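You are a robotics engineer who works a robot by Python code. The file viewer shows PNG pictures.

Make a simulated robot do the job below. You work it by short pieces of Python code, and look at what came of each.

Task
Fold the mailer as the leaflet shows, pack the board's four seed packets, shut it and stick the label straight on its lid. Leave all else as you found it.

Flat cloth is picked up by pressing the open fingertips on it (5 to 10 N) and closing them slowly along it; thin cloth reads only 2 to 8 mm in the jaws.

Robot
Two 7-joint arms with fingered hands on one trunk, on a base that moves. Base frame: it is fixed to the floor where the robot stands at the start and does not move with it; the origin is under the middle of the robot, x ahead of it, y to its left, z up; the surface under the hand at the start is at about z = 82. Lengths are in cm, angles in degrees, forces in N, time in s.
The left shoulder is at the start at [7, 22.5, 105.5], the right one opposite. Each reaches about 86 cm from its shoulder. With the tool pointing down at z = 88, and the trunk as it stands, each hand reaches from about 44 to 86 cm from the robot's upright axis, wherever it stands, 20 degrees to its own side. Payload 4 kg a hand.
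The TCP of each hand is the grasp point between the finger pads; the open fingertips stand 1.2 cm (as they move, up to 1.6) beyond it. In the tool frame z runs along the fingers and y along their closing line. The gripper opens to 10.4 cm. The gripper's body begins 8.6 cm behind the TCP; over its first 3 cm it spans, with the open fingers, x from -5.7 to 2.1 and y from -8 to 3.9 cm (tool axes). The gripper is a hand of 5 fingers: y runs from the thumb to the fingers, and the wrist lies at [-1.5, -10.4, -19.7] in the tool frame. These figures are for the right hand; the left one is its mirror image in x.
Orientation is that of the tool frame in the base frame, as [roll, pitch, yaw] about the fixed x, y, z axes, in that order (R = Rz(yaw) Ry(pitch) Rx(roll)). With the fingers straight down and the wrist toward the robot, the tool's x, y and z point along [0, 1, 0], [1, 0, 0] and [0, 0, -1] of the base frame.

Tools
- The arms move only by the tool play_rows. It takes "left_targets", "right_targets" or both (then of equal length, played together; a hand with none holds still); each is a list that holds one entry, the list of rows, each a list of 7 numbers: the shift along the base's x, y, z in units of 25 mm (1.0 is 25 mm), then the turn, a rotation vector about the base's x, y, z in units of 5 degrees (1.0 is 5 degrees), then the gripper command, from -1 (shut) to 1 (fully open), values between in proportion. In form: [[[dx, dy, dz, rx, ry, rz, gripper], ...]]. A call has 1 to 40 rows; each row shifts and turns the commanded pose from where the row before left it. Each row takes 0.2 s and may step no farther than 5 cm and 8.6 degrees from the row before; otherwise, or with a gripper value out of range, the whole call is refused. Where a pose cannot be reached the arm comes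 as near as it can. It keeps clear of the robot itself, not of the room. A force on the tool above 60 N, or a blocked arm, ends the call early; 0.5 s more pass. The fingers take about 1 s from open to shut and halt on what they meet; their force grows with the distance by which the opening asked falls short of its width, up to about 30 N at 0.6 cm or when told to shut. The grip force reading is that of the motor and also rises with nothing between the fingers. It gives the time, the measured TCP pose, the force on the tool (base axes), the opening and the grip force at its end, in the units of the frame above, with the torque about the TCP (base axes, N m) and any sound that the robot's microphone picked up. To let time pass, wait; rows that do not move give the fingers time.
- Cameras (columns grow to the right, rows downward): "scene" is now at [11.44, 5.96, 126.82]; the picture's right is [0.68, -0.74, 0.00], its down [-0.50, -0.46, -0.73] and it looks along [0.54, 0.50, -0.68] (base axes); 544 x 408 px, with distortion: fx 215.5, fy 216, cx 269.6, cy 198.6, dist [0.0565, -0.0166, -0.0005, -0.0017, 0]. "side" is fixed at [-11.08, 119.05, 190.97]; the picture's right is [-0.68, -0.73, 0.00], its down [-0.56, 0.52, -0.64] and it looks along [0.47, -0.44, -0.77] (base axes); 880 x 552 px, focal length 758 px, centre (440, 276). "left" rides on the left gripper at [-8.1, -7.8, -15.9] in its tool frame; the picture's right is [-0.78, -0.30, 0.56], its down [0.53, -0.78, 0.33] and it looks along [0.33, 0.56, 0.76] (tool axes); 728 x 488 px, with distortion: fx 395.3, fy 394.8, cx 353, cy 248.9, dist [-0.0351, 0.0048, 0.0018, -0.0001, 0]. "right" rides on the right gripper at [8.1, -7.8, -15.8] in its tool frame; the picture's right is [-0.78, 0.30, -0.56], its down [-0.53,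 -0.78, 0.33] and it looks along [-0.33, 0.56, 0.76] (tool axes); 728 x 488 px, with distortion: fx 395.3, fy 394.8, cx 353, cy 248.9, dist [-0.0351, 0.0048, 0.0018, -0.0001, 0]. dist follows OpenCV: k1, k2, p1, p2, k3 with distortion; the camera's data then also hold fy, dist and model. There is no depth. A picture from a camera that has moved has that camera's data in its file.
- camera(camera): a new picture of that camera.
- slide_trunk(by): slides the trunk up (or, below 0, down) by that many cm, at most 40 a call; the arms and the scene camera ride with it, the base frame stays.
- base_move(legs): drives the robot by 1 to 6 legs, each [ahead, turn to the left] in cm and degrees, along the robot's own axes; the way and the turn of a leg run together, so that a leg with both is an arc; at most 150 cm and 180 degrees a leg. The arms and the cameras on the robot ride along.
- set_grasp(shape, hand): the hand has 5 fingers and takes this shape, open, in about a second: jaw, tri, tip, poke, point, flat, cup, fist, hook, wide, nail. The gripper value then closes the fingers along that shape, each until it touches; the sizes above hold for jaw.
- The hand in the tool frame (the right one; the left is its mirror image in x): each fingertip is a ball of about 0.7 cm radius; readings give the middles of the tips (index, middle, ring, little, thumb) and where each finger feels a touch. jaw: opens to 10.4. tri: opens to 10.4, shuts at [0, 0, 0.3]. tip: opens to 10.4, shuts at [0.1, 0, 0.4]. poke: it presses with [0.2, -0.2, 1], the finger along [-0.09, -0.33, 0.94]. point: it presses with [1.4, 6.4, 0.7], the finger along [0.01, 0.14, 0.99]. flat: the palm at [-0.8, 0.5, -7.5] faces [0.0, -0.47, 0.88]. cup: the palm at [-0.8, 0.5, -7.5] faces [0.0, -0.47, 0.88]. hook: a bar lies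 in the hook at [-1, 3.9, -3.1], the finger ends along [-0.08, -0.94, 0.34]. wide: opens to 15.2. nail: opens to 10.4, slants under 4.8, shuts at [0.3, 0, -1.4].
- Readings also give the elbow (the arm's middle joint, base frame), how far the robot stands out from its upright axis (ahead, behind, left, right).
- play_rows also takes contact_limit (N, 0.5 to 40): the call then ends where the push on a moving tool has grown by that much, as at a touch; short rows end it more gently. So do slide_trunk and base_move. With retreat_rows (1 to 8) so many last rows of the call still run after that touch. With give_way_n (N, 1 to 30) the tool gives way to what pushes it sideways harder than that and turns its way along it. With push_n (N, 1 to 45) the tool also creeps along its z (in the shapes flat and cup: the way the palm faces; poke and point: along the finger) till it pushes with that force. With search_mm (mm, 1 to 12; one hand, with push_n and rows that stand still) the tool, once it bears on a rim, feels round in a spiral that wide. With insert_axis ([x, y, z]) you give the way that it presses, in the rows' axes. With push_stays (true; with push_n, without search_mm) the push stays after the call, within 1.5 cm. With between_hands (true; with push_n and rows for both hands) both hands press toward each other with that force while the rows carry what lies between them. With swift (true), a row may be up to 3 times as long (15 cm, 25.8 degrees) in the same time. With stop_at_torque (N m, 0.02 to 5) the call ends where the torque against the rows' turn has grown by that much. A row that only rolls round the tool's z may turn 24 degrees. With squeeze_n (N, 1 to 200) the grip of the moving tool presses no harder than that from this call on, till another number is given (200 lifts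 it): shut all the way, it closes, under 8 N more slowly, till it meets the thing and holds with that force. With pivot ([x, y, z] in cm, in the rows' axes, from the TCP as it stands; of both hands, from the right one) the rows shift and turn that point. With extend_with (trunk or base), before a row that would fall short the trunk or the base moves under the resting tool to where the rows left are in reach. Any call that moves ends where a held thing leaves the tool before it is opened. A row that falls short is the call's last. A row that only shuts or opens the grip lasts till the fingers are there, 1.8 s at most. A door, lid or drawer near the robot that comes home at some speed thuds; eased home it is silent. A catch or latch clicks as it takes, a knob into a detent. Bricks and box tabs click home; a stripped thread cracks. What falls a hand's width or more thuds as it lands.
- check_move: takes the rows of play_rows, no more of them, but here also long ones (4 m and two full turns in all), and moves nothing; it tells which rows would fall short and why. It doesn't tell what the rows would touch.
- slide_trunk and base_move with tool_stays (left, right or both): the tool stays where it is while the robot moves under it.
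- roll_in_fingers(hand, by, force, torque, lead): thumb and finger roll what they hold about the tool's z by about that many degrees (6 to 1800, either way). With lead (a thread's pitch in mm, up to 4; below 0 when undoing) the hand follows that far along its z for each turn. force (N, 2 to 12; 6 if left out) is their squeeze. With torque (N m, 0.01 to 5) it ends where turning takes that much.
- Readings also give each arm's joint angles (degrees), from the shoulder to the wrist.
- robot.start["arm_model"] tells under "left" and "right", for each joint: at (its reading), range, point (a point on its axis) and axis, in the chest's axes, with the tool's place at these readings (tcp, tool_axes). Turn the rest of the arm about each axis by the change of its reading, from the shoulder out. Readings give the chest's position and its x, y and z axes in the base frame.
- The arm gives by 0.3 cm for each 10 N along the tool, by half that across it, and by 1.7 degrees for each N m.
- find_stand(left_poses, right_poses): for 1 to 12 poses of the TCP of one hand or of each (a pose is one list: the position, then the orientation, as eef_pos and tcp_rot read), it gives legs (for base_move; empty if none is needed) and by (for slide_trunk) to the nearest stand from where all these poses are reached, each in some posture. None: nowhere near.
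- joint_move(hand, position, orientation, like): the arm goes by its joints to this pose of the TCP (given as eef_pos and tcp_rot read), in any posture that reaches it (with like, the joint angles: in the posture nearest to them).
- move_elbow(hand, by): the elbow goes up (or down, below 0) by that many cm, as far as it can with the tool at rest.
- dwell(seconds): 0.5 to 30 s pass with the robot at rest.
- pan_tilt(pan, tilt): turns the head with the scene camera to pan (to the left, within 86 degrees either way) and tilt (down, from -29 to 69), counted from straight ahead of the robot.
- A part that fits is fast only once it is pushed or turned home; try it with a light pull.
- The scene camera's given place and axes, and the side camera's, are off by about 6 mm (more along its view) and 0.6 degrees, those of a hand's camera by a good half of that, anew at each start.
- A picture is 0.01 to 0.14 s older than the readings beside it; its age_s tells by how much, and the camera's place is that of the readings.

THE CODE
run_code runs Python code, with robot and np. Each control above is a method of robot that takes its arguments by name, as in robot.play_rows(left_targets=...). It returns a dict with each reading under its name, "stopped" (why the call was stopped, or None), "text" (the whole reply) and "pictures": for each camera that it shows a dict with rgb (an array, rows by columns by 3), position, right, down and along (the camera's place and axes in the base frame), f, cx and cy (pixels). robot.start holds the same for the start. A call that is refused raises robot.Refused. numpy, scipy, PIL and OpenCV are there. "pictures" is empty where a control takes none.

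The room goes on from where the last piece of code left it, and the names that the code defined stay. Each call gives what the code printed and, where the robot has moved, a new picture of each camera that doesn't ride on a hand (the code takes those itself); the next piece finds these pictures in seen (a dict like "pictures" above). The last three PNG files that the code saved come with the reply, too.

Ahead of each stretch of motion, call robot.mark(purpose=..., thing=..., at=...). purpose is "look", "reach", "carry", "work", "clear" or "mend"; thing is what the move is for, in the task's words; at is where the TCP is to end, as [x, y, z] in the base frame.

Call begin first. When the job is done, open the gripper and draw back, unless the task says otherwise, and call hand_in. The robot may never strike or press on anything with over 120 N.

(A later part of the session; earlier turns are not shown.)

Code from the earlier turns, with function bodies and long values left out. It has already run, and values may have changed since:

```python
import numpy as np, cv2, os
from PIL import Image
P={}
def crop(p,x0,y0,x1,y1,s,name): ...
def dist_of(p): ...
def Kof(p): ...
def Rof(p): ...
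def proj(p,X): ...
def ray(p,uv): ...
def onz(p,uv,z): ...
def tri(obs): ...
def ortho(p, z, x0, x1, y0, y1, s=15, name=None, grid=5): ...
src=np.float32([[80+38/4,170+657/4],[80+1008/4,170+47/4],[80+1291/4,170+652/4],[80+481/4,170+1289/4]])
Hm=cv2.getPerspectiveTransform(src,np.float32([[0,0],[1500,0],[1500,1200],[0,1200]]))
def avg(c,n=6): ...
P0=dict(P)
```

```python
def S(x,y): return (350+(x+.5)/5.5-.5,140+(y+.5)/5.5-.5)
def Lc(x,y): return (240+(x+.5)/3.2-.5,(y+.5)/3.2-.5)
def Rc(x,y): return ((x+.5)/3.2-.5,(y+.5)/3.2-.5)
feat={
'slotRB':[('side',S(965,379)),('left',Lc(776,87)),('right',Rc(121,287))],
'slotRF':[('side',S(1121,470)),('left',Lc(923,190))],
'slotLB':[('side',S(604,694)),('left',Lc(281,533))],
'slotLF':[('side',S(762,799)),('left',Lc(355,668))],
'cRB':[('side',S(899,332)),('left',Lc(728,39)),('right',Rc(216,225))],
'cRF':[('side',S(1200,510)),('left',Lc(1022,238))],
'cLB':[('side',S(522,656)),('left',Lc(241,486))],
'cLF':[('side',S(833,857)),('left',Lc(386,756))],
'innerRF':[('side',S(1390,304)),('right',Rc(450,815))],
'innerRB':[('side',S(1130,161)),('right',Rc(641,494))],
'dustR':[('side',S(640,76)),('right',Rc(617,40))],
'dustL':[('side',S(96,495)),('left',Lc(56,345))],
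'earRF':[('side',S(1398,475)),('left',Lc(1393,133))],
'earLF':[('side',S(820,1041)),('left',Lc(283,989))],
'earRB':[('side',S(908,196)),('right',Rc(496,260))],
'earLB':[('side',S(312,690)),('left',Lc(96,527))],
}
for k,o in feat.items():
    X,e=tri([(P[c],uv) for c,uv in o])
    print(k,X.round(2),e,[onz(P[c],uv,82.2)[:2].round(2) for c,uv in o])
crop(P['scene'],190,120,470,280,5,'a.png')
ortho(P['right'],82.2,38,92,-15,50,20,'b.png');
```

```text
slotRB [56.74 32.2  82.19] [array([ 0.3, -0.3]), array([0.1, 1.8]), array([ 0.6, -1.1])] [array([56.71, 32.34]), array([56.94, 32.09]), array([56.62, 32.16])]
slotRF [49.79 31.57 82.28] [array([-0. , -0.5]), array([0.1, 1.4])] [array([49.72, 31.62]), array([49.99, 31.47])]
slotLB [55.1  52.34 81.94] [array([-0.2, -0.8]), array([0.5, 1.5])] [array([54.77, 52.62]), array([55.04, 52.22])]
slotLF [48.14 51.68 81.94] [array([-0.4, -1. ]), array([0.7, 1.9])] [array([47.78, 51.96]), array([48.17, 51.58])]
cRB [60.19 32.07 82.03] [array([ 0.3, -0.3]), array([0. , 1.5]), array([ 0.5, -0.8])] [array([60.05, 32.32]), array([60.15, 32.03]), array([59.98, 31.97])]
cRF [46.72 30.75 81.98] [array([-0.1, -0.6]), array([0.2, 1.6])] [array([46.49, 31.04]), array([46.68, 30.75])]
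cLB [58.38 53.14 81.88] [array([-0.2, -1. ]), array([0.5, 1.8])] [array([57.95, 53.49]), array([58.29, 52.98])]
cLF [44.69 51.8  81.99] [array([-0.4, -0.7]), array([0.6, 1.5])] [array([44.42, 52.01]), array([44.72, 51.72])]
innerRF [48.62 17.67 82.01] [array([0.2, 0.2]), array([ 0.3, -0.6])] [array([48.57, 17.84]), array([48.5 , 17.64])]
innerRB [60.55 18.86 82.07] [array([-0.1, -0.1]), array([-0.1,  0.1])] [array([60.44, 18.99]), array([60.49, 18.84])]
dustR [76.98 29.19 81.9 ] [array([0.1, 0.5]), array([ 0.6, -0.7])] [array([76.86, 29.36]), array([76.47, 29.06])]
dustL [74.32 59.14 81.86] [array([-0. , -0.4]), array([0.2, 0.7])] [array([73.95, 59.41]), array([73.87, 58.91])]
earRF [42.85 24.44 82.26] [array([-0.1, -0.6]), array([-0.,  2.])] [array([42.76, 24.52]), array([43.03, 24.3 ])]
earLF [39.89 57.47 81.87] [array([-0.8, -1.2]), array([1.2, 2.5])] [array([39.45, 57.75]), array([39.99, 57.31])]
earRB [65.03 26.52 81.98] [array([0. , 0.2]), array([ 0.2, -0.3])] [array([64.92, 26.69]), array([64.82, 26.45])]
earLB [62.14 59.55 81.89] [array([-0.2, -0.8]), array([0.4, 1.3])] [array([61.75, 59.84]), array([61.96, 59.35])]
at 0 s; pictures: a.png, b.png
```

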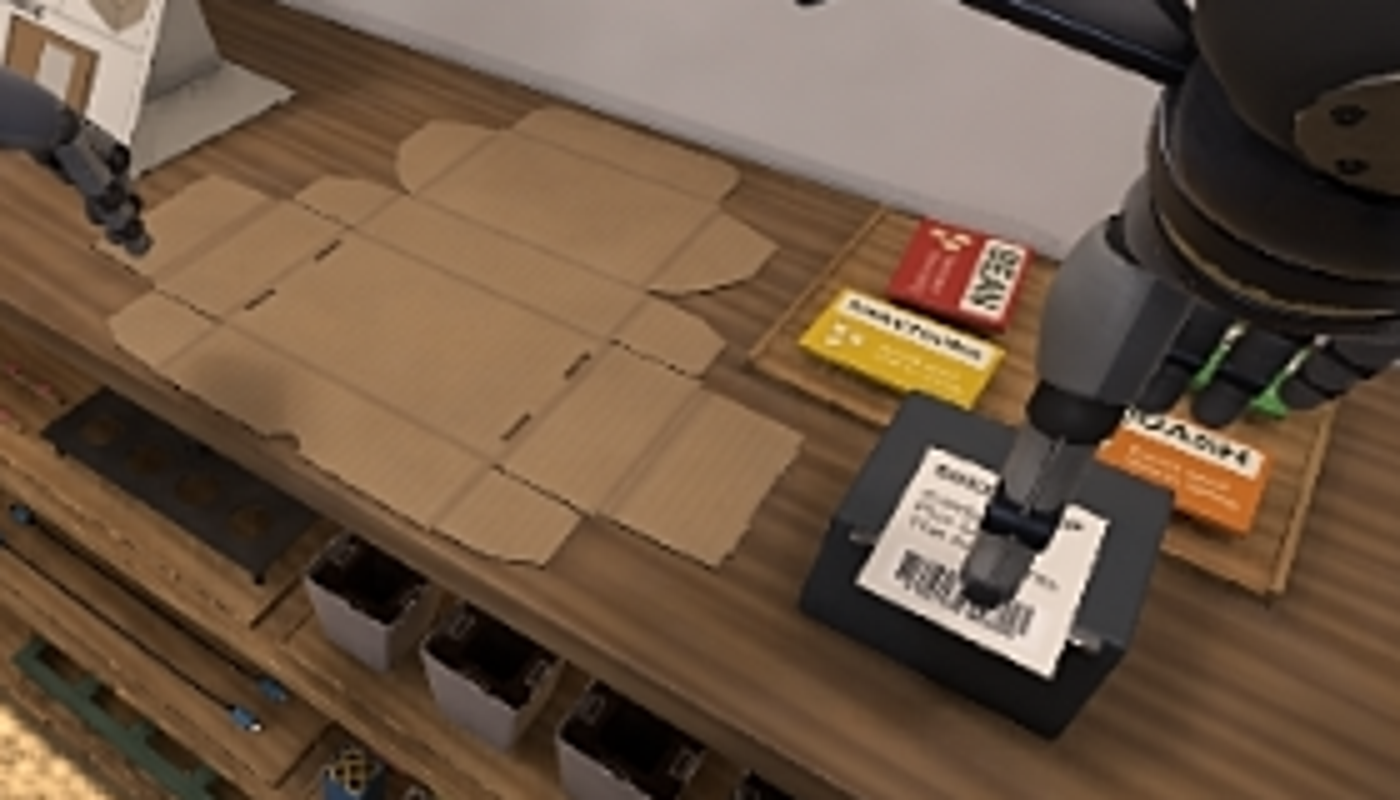

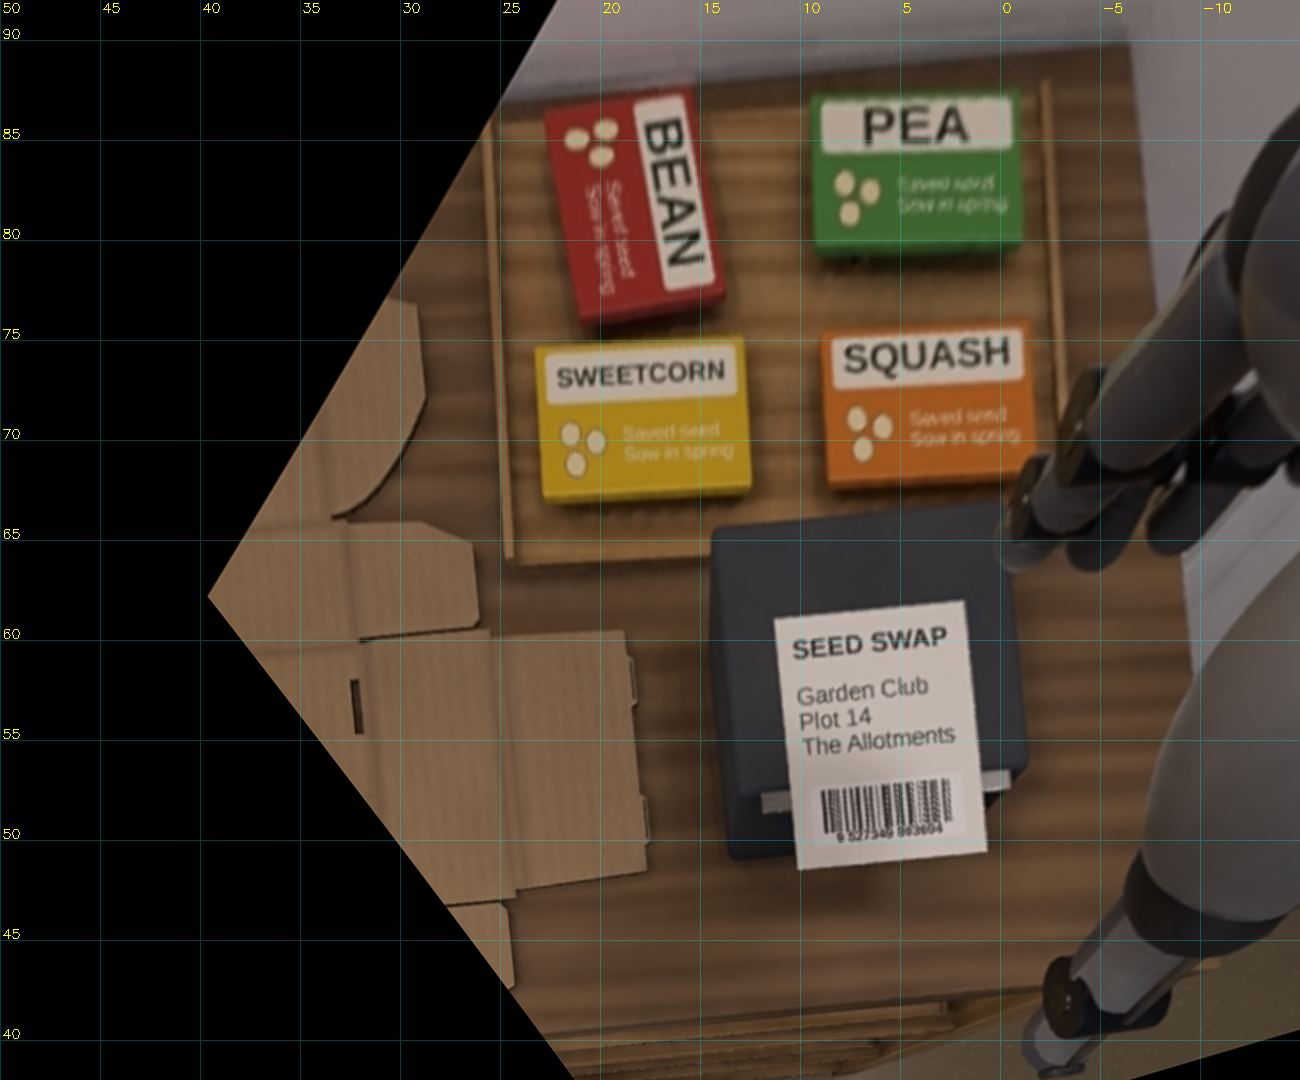

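```python
from scipy.optimize import least_squares
from scipy.spatial.transform import Rotation as Rot
def Sc(x,y): return (190+(x+.5)/5-.5,120+(y+.5)/5-.5)
feat['slotRB'].append(('scene',Sc(577,366))); feat['slotRF'].append(('scene',Sc(516,427)))
feat['slotLB'].append(('scene',Sc(328,250))); feat['slotLF'].append(('scene',Sc(259,299)))
feat['cRB'].append(('scene',Sc(611,342))); feat['cRF'].append(('scene',Sc(492,466))); feat['cLF'].append(('scene',Sc(222,321)))
feat['innerRF'].append(('scene',Sc(719,569))); feat['innerRB'].append(('scene',Sc(805,437))); feat['dustR'].append(('scene',Sc(780,247)))
feat['earRF'].append(('scene',Sc(545,566))); feat['earRB'].append(('scene',Sc(727,343))); feat['earLF'].append(('scene',Sc(105,324)))
feat['innerLF']=[('side',S(553,1088))]; feat['innerLB']=[('side',S(277,892))]
def corr(p,c):
    q=dict(p); R=Rof(p); 
    q['position']=np.array(p['position'])+R.T@c[:3]
    R2=Rot.from_rotvec(np.radians(c[3:])).as_matrix()@R
    q['right'],q['down'],q['along']=R2
    return q
cams=['side','left','right','scene']; sig={'side':(.6,.6),'scene':(.6,.6),'left':(.33,.33),'right':(.33,.33)}
def mp(g):
    su,sv,cu,cv_,iu,iv,du,dv,eu,ev=g
    d={}
    for s,n in((1,'L'),(-1,'R')):
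        for t,m in((1,'B'),(-1,'F')):
            d['slot'+n+m]=(t*su,s*sv); d['c'+n+m]=(t*cu,s*cv_); d['inner'+n+m]=(t*iu,s*iv); d['ear'+n+m]=(t*eu,s*ev)
        d['dust'+n]=(du,s*dv)
    return d
def res(x):
    cx,cy,z,yaw=x[:4]; g=x[4:14]; d=mp(g); a=np.radians(yaw); r=[]
    C={c:corr(P0[c],x[14+6*i:20+6*i]) for i,c in enumerate(cams)}
    for k,o in feat.items():
        u,v=d[k]; X=np.array([cx+u*np.cos(a)-v*np.sin(a),cy+u*np.sin(a)+v*np.cos(a),z])
        for c,uv in o: r+=list((proj(C[c],X)-uv)/.5)
    for i,c in enumerate(cams):
        r+=list(x[14+6*i:17+6*i]/sig[c][0]*1.7)+list(x[17+6*i:20+6*i]/sig[c][1]*1.7)
    return np.array(r)
x0=np.r_[52.4,42,82.1,5.1,3.5,10.1,6.8,10.6,6,23.7,23.3,15,11,16.6,np.zeros(24)]
s=least_squares(res,x0); print(s.x[:14].round(2), np.sqrt(np.mean(s.fun**2)))
CC={c:s.x[14+6*i:20+6*i] for i,c in enumerate(cams)}; print({c:v.round(2) for c,v in CC.items()})
BOX0=s.x[:4].copy()
def fr(o,yaw):
    a=np.radians(yaw); T=np.eye(4); T[:3,:3]=[[np.cos(a),-np.sin(a),0],[np.sin(a),np.cos(a),0],[0,0,1]]; T[:3,3]=o; return T
def ap(T,X): return np.asarray(X,float)@T[:3,:3].T+T[:3,3]
def orthoT(p,T,w,u0,u1,v0,v1,s=20,name=None,grid=2):
    H=int((u1-u0)*s); W=int((v1-v0)*s)
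    xs=u1-(np.arange(H)+.5)/s; ys=v1-(np.arange(W)+.5)/s
    X=np.stack([np.repeat(xs[:,None],W,1),np.repeat(ys[None],H,0),np.full((H,W),float(w))],-1)
    uv=proj(p,ap(T,X)).astype(np.float32)
    im=np.ascontiguousarray(cv2.remap(p['rgb'],uv[...,0],uv[...,1],cv2.INTER_CUBIC))
    if grid:
        ov=im.copy(); U=range(int(np.ceil(u0/grid)*grid),int(u1)+1,grid); V=range(int(np.ceil(v0/grid)*grid),int(v1)+1,grid)
        for x in U: r=int((u1-x)*s); cv2.line(ov,(0,r),(W,r),(0,255,255),1)
        for y in V: c=int((v1-y)*s); cv2.line(ov,(c,0),(c,H),(0,255,255),1)
        im=cv2.addWeighted(ov,.2,im,.8,0)
        for x in U: cv2.putText(im,str(x),(2,int((u1-x)*s)-2),0,.42,(255,255,0),1)
        for y in V: cv2.putText(im,str(y),(int((v1-y)*s)+2,12),0,.42,(255,255,0),1)
    if name: Image.fromarray(im).save(name)
    return im
T0=fr(BOX0[:3],BOX0[3])
PC={c:corr(P0[c],CC[c]) for c in cams}
orthoT(PC['side'],T0,0,-18,36,-28,28,25,'a.png'); orthoT(PC['left'],T0,0,-18,36,-28,28,25,'b.png'); orthoT(PC['right'],T0,0,-18,36,-56,0,25,'c.png');
```

```text
[52.56 41.96 81.99  5.48  3.5  10.19  6.87 10.63  6.05 23.93 23.25 15.18
 11.18 16.71] 0.5072651972753199
{'side': array([-0.14, -0.08,  0.03, -0.03, -0.01, -0.04]), 'left': array([ 0.05,  0.22, -0.14, -0.01,  0.1 ,  0.15]), 'right': array([ 0.14, -0.05,  0.04, -0.07, -0.11, -0.11]), 'scene': array([ 0.14, -0.12,  0.44,  0.04, -0.23, -0.07])}
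at 0 s; pictures: a.png, b.png, c.png
```

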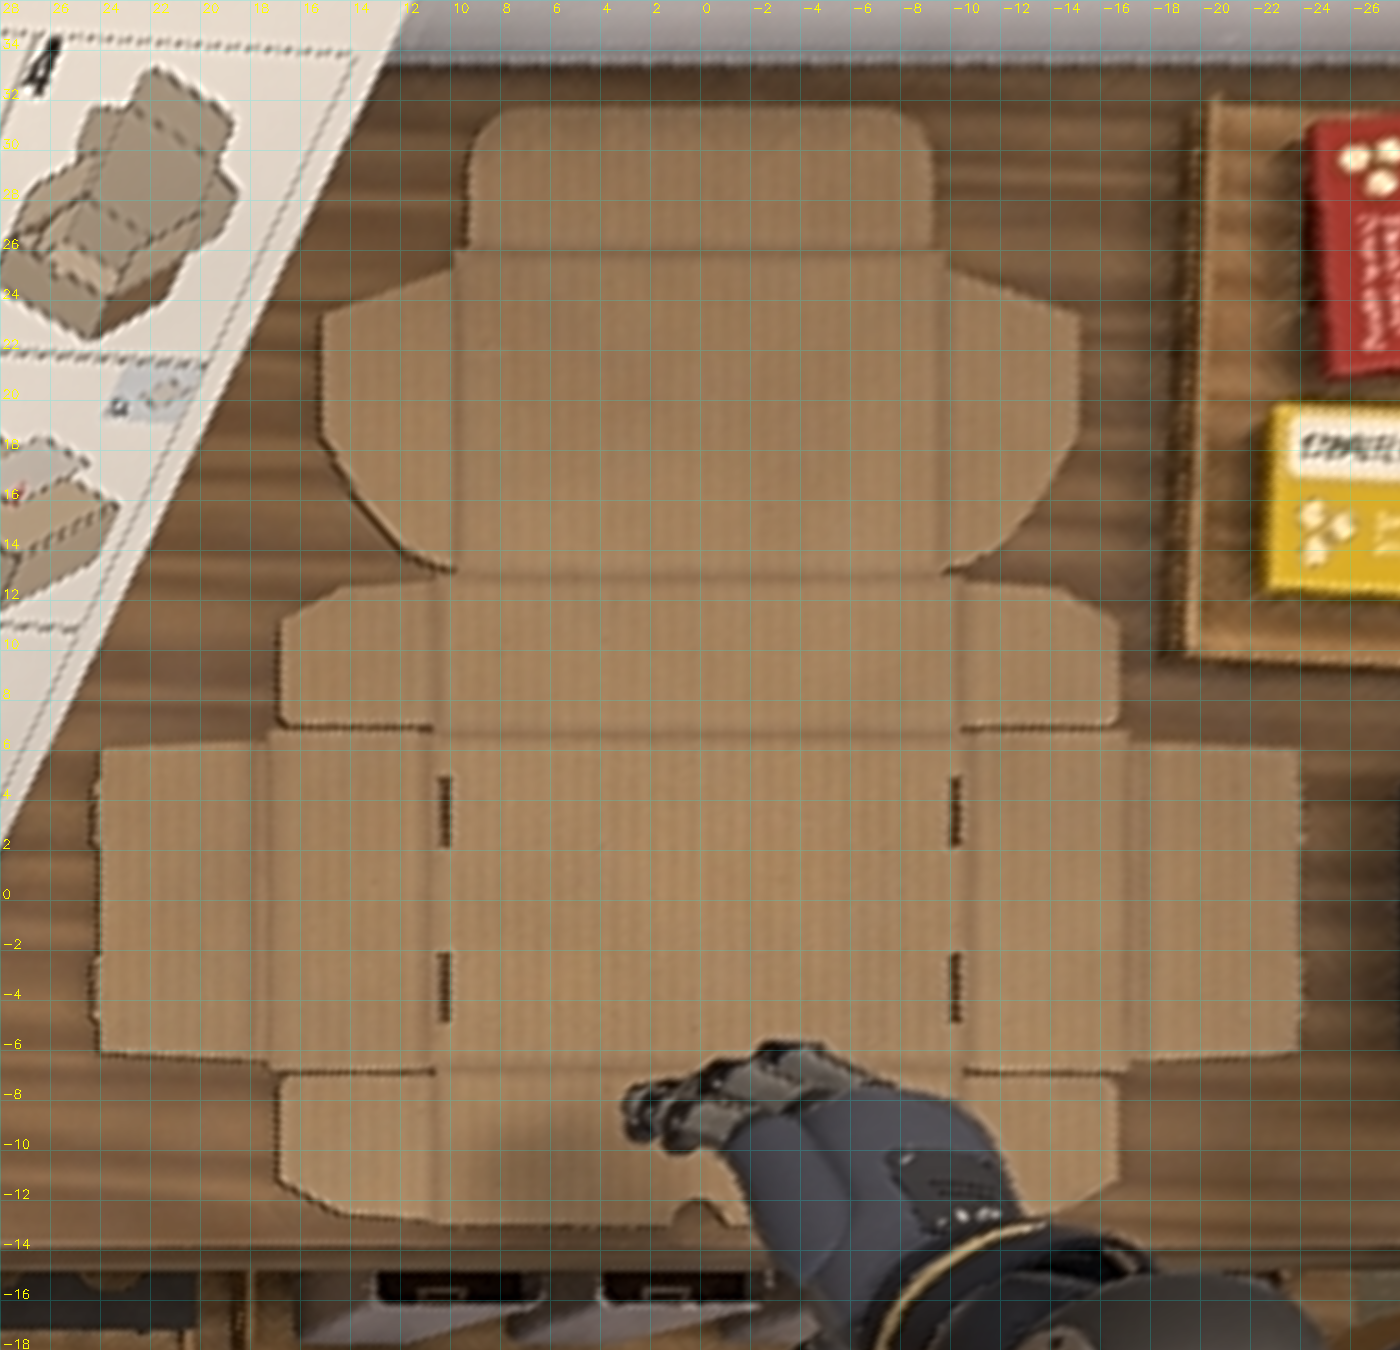

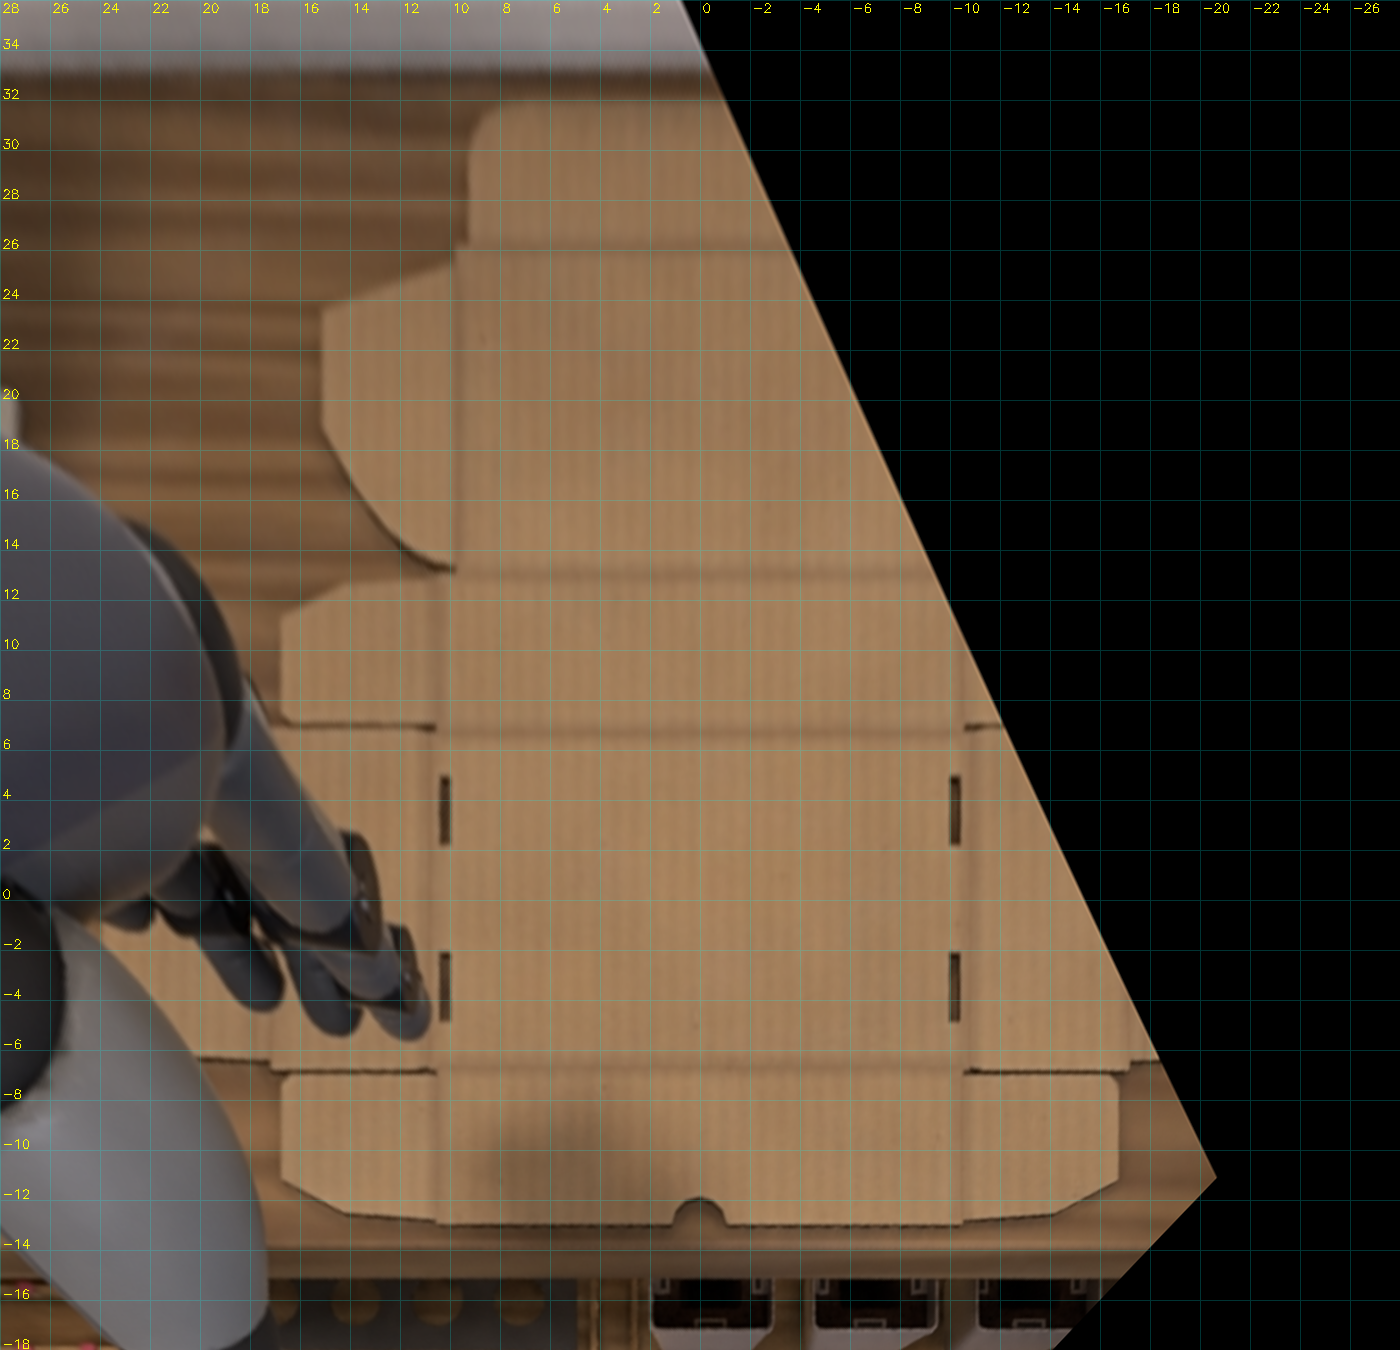

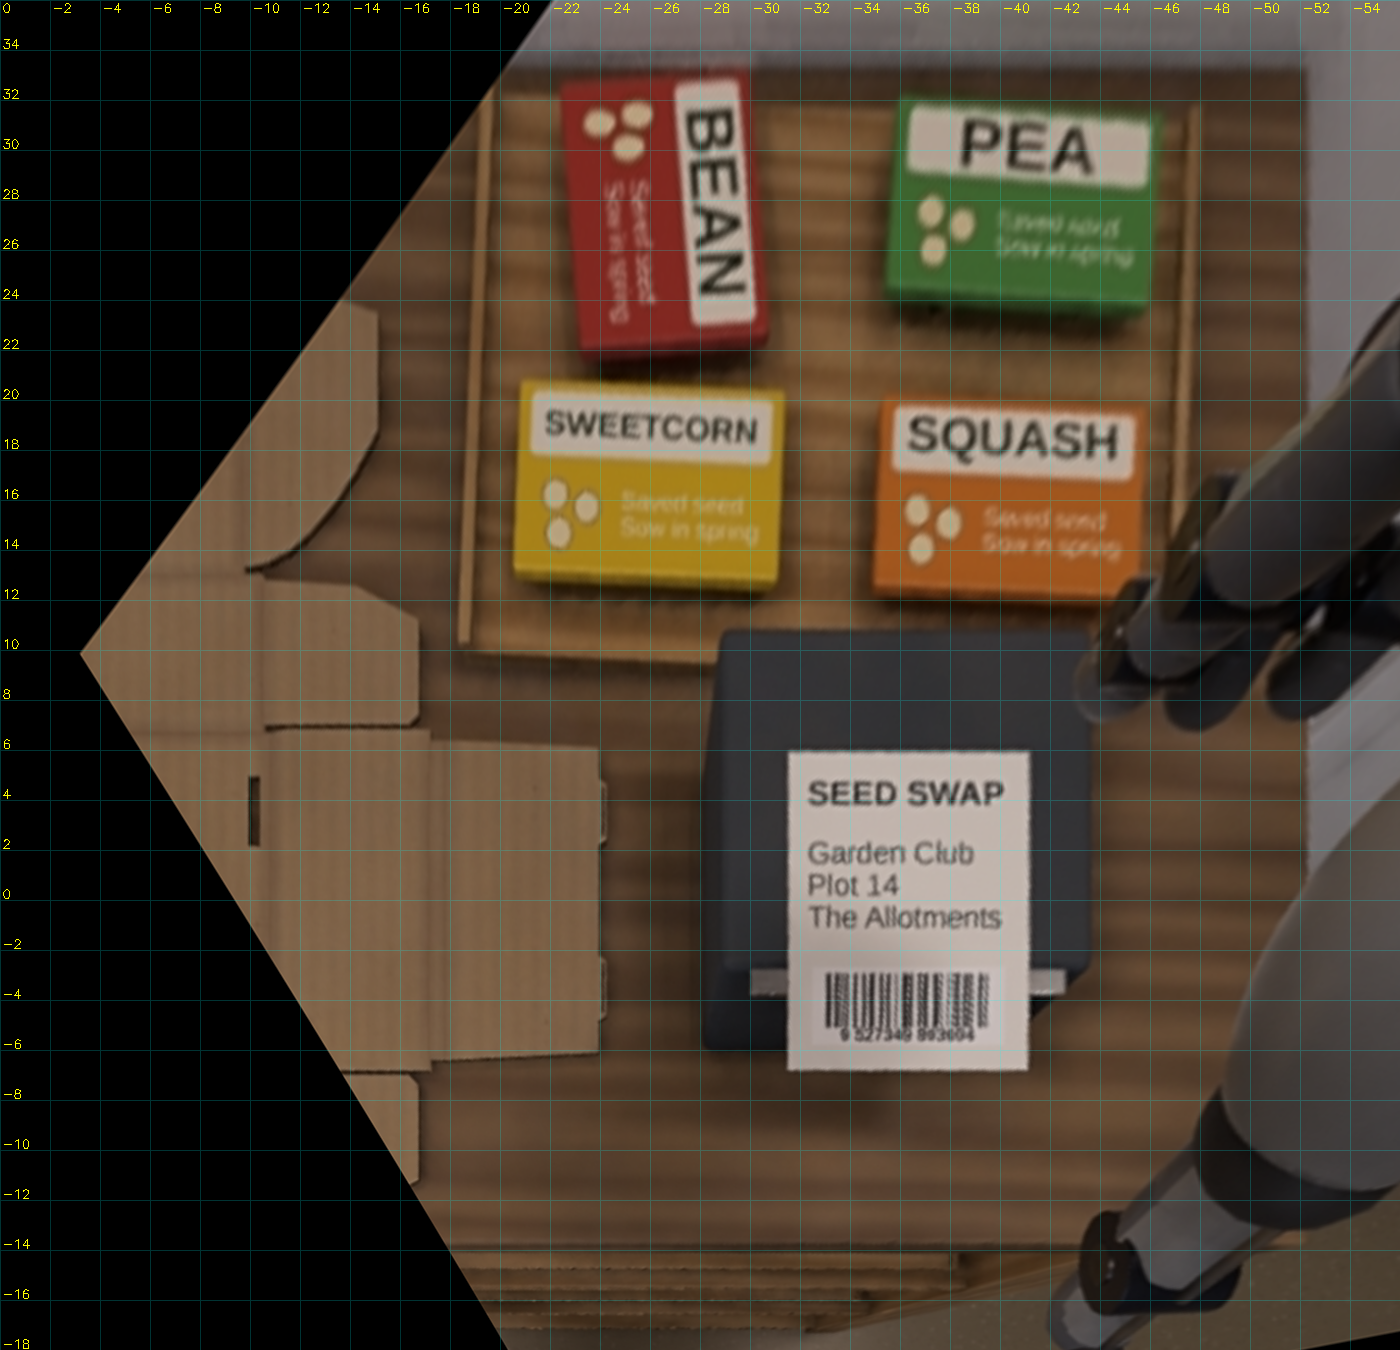

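```python
AM=robot.start['arm_model']
def rodr(a,t):
    K=np.array([[0,-a[2],a[1]],[a[2],0,-a[0]],[-a[1],a[0],0]]); return np.eye(3)+np.sin(t)*K+(1-np.cos(t))*K@K
ARM={h:dict(at=np.array(AM[h]['at']),rng=np.array(AM[h]['range']),pt=np.array(AM[h]['point']),ax=np.array([np.array(a)/np.linalg.norm(a) for a in AM[h]['axis']]),tcp=np.array(AM[h]['tcp']),R=np.array(AM[h]['tool_axes']).T) for h in('left','right')}
def fk(h,q):
    m=ARM[h]; R=np.eye(3); p=np.zeros(3); pts=[];axs=[]
    for i in range(7):
        pts.append(R@m['pt'][i]+p); axs.append(R@m['ax'][i])
        Ri=rodr(m['ax'][i],np.radians(q[i]-m['at'][i])); p=p+R@(m['pt'][i]-Ri@m['pt'][i]); R=R@Ri
    return R@m['tcp']+p,R@m['R'],np.array(pts),np.array(axs)
def ik(h,p,R,q0,it=60,null=.15):
    m=ARM[h]; q=np.array(q0,float); mid=m['rng'].mean(1); half=np.diff(m['rng'],axis=1)[:,0]/2
    for k in range(it):
        x,Rr,pts,axs=fk(h,q)
        e=np.r_[p-x,20*Rot.from_matrix(R@Rr.T).as_rotvec()]
        J=np.vstack([np.cross(axs,x-pts).T,20*axs.T])
        Ji=J.T@np.linalg.inv(J@J.T+1.*np.eye(6))
        dq=Ji@e
        if k<it-6:
            g=-((q-mid)/half)**3
            dq+= (np.eye(7)-np.linalg.pinv(J)@J)@g*null
        n=np.abs(dq).max()
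        if n>.3: dq*=.3/n
        q=np.clip(q+np.degrees(dq),m['rng'][:,0]+1,m['rng'][:,1]-1)
    x,Rr,pts,axs=fk(h,q)
    return q,np.linalg.norm(p-x)+20*np.linalg.norm(Rot.from_matrix(R@Rr.T).as_rotvec()),pts
RD=np.array([[0,1,0],[1,0,0],[0,0,-1.]]).T
def Rx(a): return rodr(np.array([1.,0,0]),np.radians(a))
def Ry(a): return rodr(np.array([0,1.,0]),np.radians(a))
def Rz(a): return rodr(np.array([0,0,1.]),np.radians(a))
def ori(yaw=0,tilt=0,roll=0):
    # tilt>0: fingers swing forward (wrist lower); roll about the hand's heading
    return Rz(yaw)@Rx(roll)@Ry(-tilt)@RD
for nm,uv in [('binfoot',(110,265)),('lid',(97,212))]:
    print(nm,[onz(PC['scene'],uv,z).round(0) for z in (0,20,40)])
print('base rim',[onz(PC['side'],uv,22).round(1) for uv in [(645,445),(720,345),(700,530),(800,548)]])
for nm,o in {'leafBR':[('side',(402.7,333)),('scene',(215,152))],'leafTR':[('side',(332,182)),('scene',(235.5,69.5))],'leafTL':[('side',(89.5,334)),('scene',(166,52.5))]}.items():
    X,e=tri([(PC[c],uv) for c,uv in o]); print(nm,ap(np.linalg.inv(T0),X).round(1),e)
print(ap(np.linalg.inv(T0),onz(PC['side'],(200,492),82)))
for nm,o in {'labFL':[('side',S(0,0)),('right',Rc(704,957))]}.items(): pass
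crop(PC['side'],440,55,700,205,5.5,'a.png')
crop(PC['side'],520,190,720,330,7,'b.png')
crop(PC['side'],630,0,830,140,7,'c.png')
```

```text
binfoot [array([ -1., 131.,   0.]), array([  1., 111.,  20.]), array([ 3., 92., 40.])]
lid [array([ 10., 188.,   0.]), array([ 10., 159.,  20.]), array([ 11., 130.,  40.])]
base rim [array([18.7, 22.8, 22. ]), array([ 23.1, -16.1,  22. ]), array([-2.8, 30.8, 22. ]), array([-20.4,  17.9,  22. ])]
leafBR [ 1.2 28.8  0.9] [array([-2. , -3.9]), array([-1.4,  1.5])]
leafTR [16.  27.6 26.1] [array([-0.2, -0.6]), array([-0.2,  0.3])]
leafTL [18.5 69.6 26. ] [array([0.3, 1. ]), array([ 0.2, -0.3])]
[3.59108294e+00 7.05216152e+01 7.58946695e-03]
at 0 s; pictures: a.png, b.png, c.png
```

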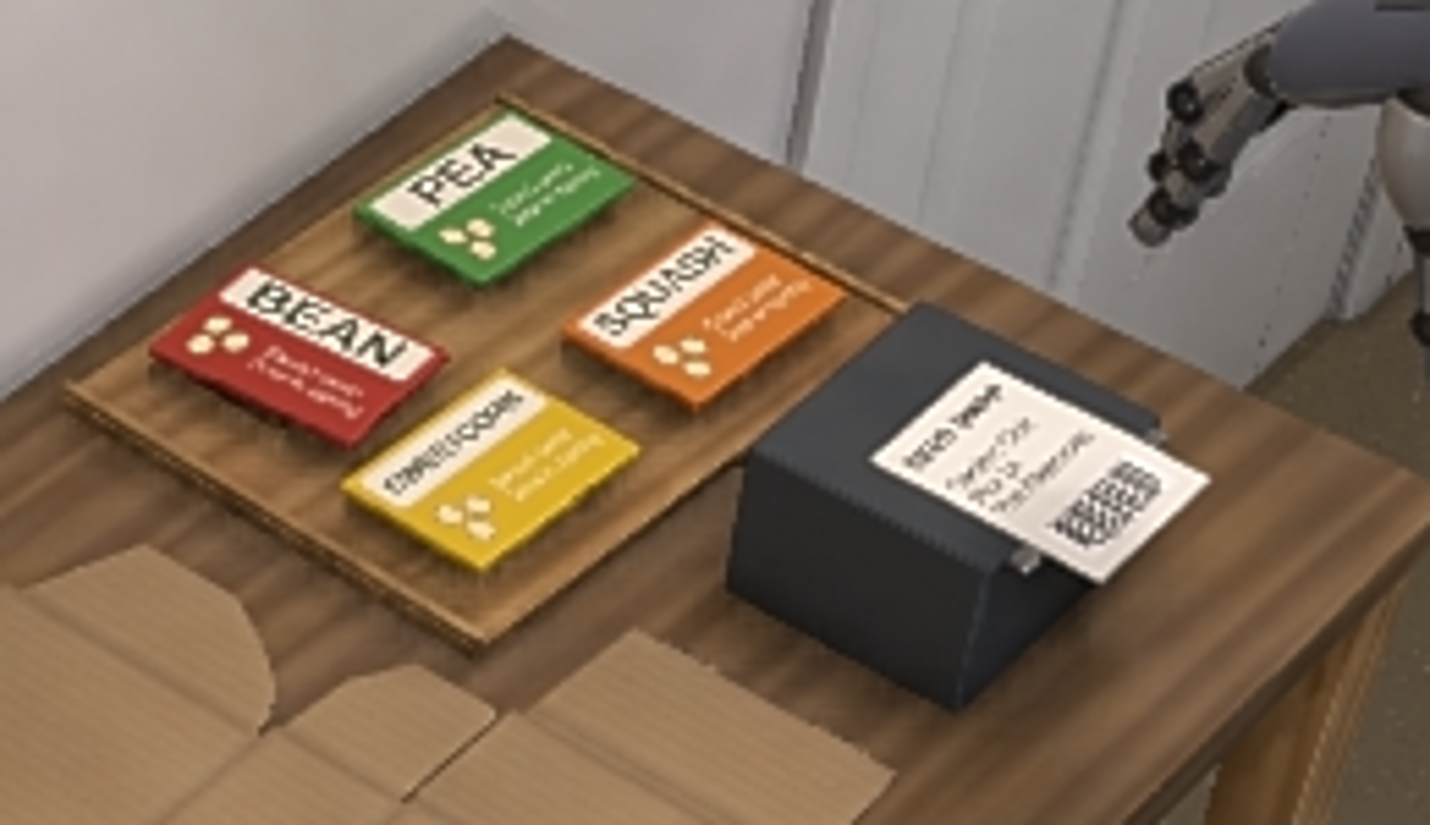

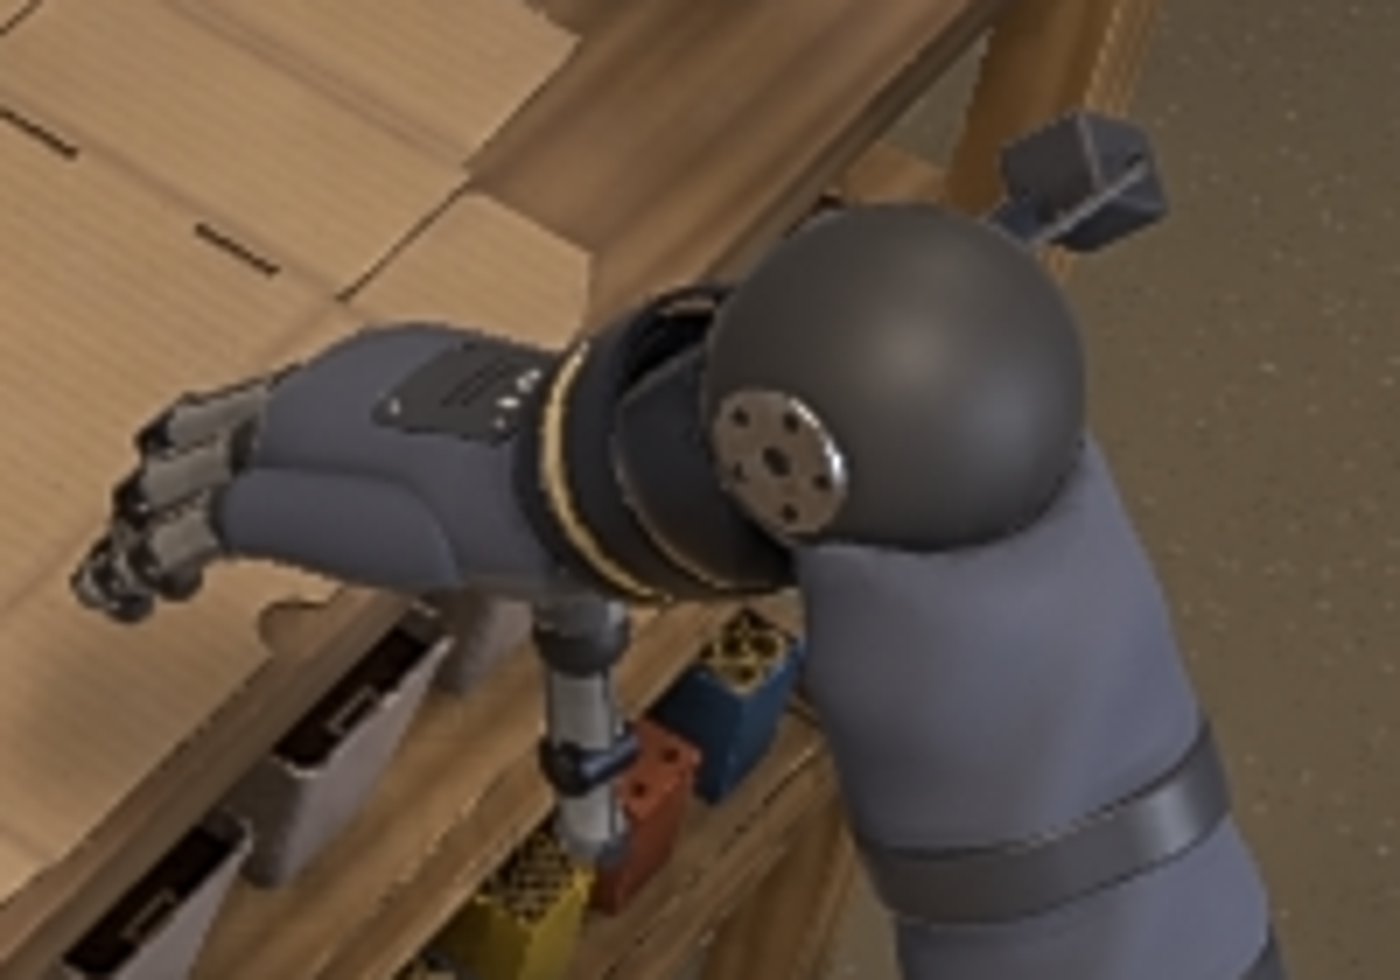

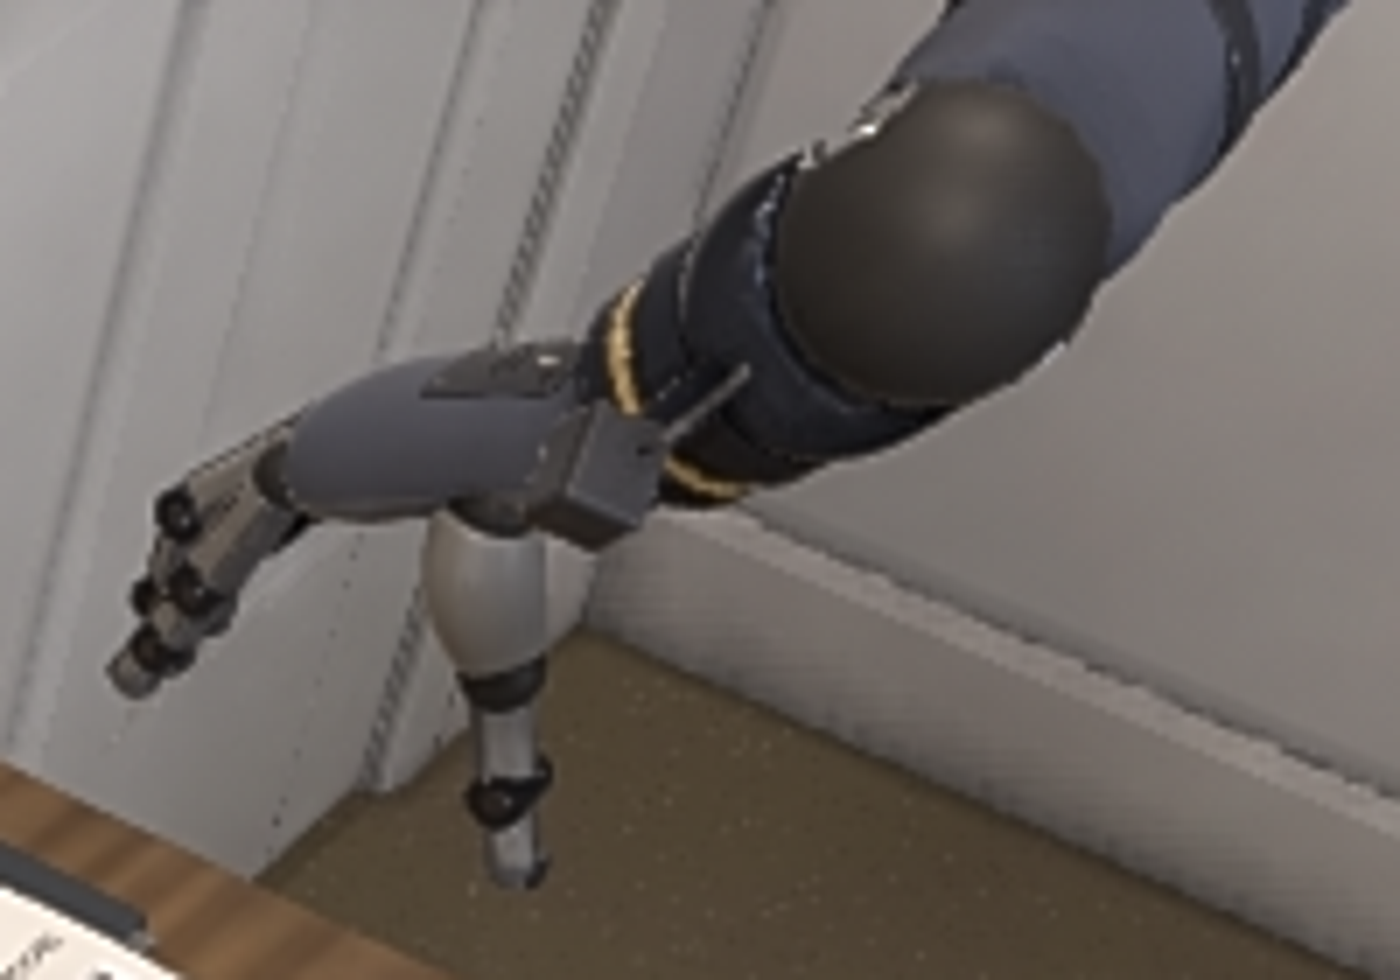

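```python
def Rtool(r,h): return Rot.from_euler('xyz',r[h+'_tcp_rot'],degrees=True).as_matrix()
def Ttool(r,h):
    T=np.eye(4); T[:3,:3]=Rtool(r,h); T[:3,3]=r[h+'_eef_pos']; return T
def handview(p,r,h,x,name,s=40,z0=-26,z1=4,y0=-16,y1=14):
    T=Ttool(r,h)@np.array([[0,0,1,0],[0,-1,0,0],[-1,0,0,0],[0,0,0,1.]])  # u=-z, v=-y, w=x
    return orthoT(p,T,x,-z1,-z0,-y1,-y0,s,name,grid=2)
r0=robot.start
handview(PC['side'],r0,'right',0.6,'a.png'); handview(PC['side'],r0,'left',1.5,'b.png')
im=PC['right']['rgb'].copy()
for t in ap(Ttool(r0,'right'),r0['right_fingertips']):
    uv=proj(PC['right'],t); d=np.linalg.norm(t-PC['right']['position']); cv2.circle(im,tuple(int(v*16) for v in uv),int(16*.7*395/d),(0,255,0),1,cv2.LINE_AA,4)
crop({'rgb':np.clip(im*1.6,0,255).astype(np.uint8)},260,160,620,488,3.5,'c.png')
```

```text
at 0 s; pictures: a.png, b.png, c.png
```

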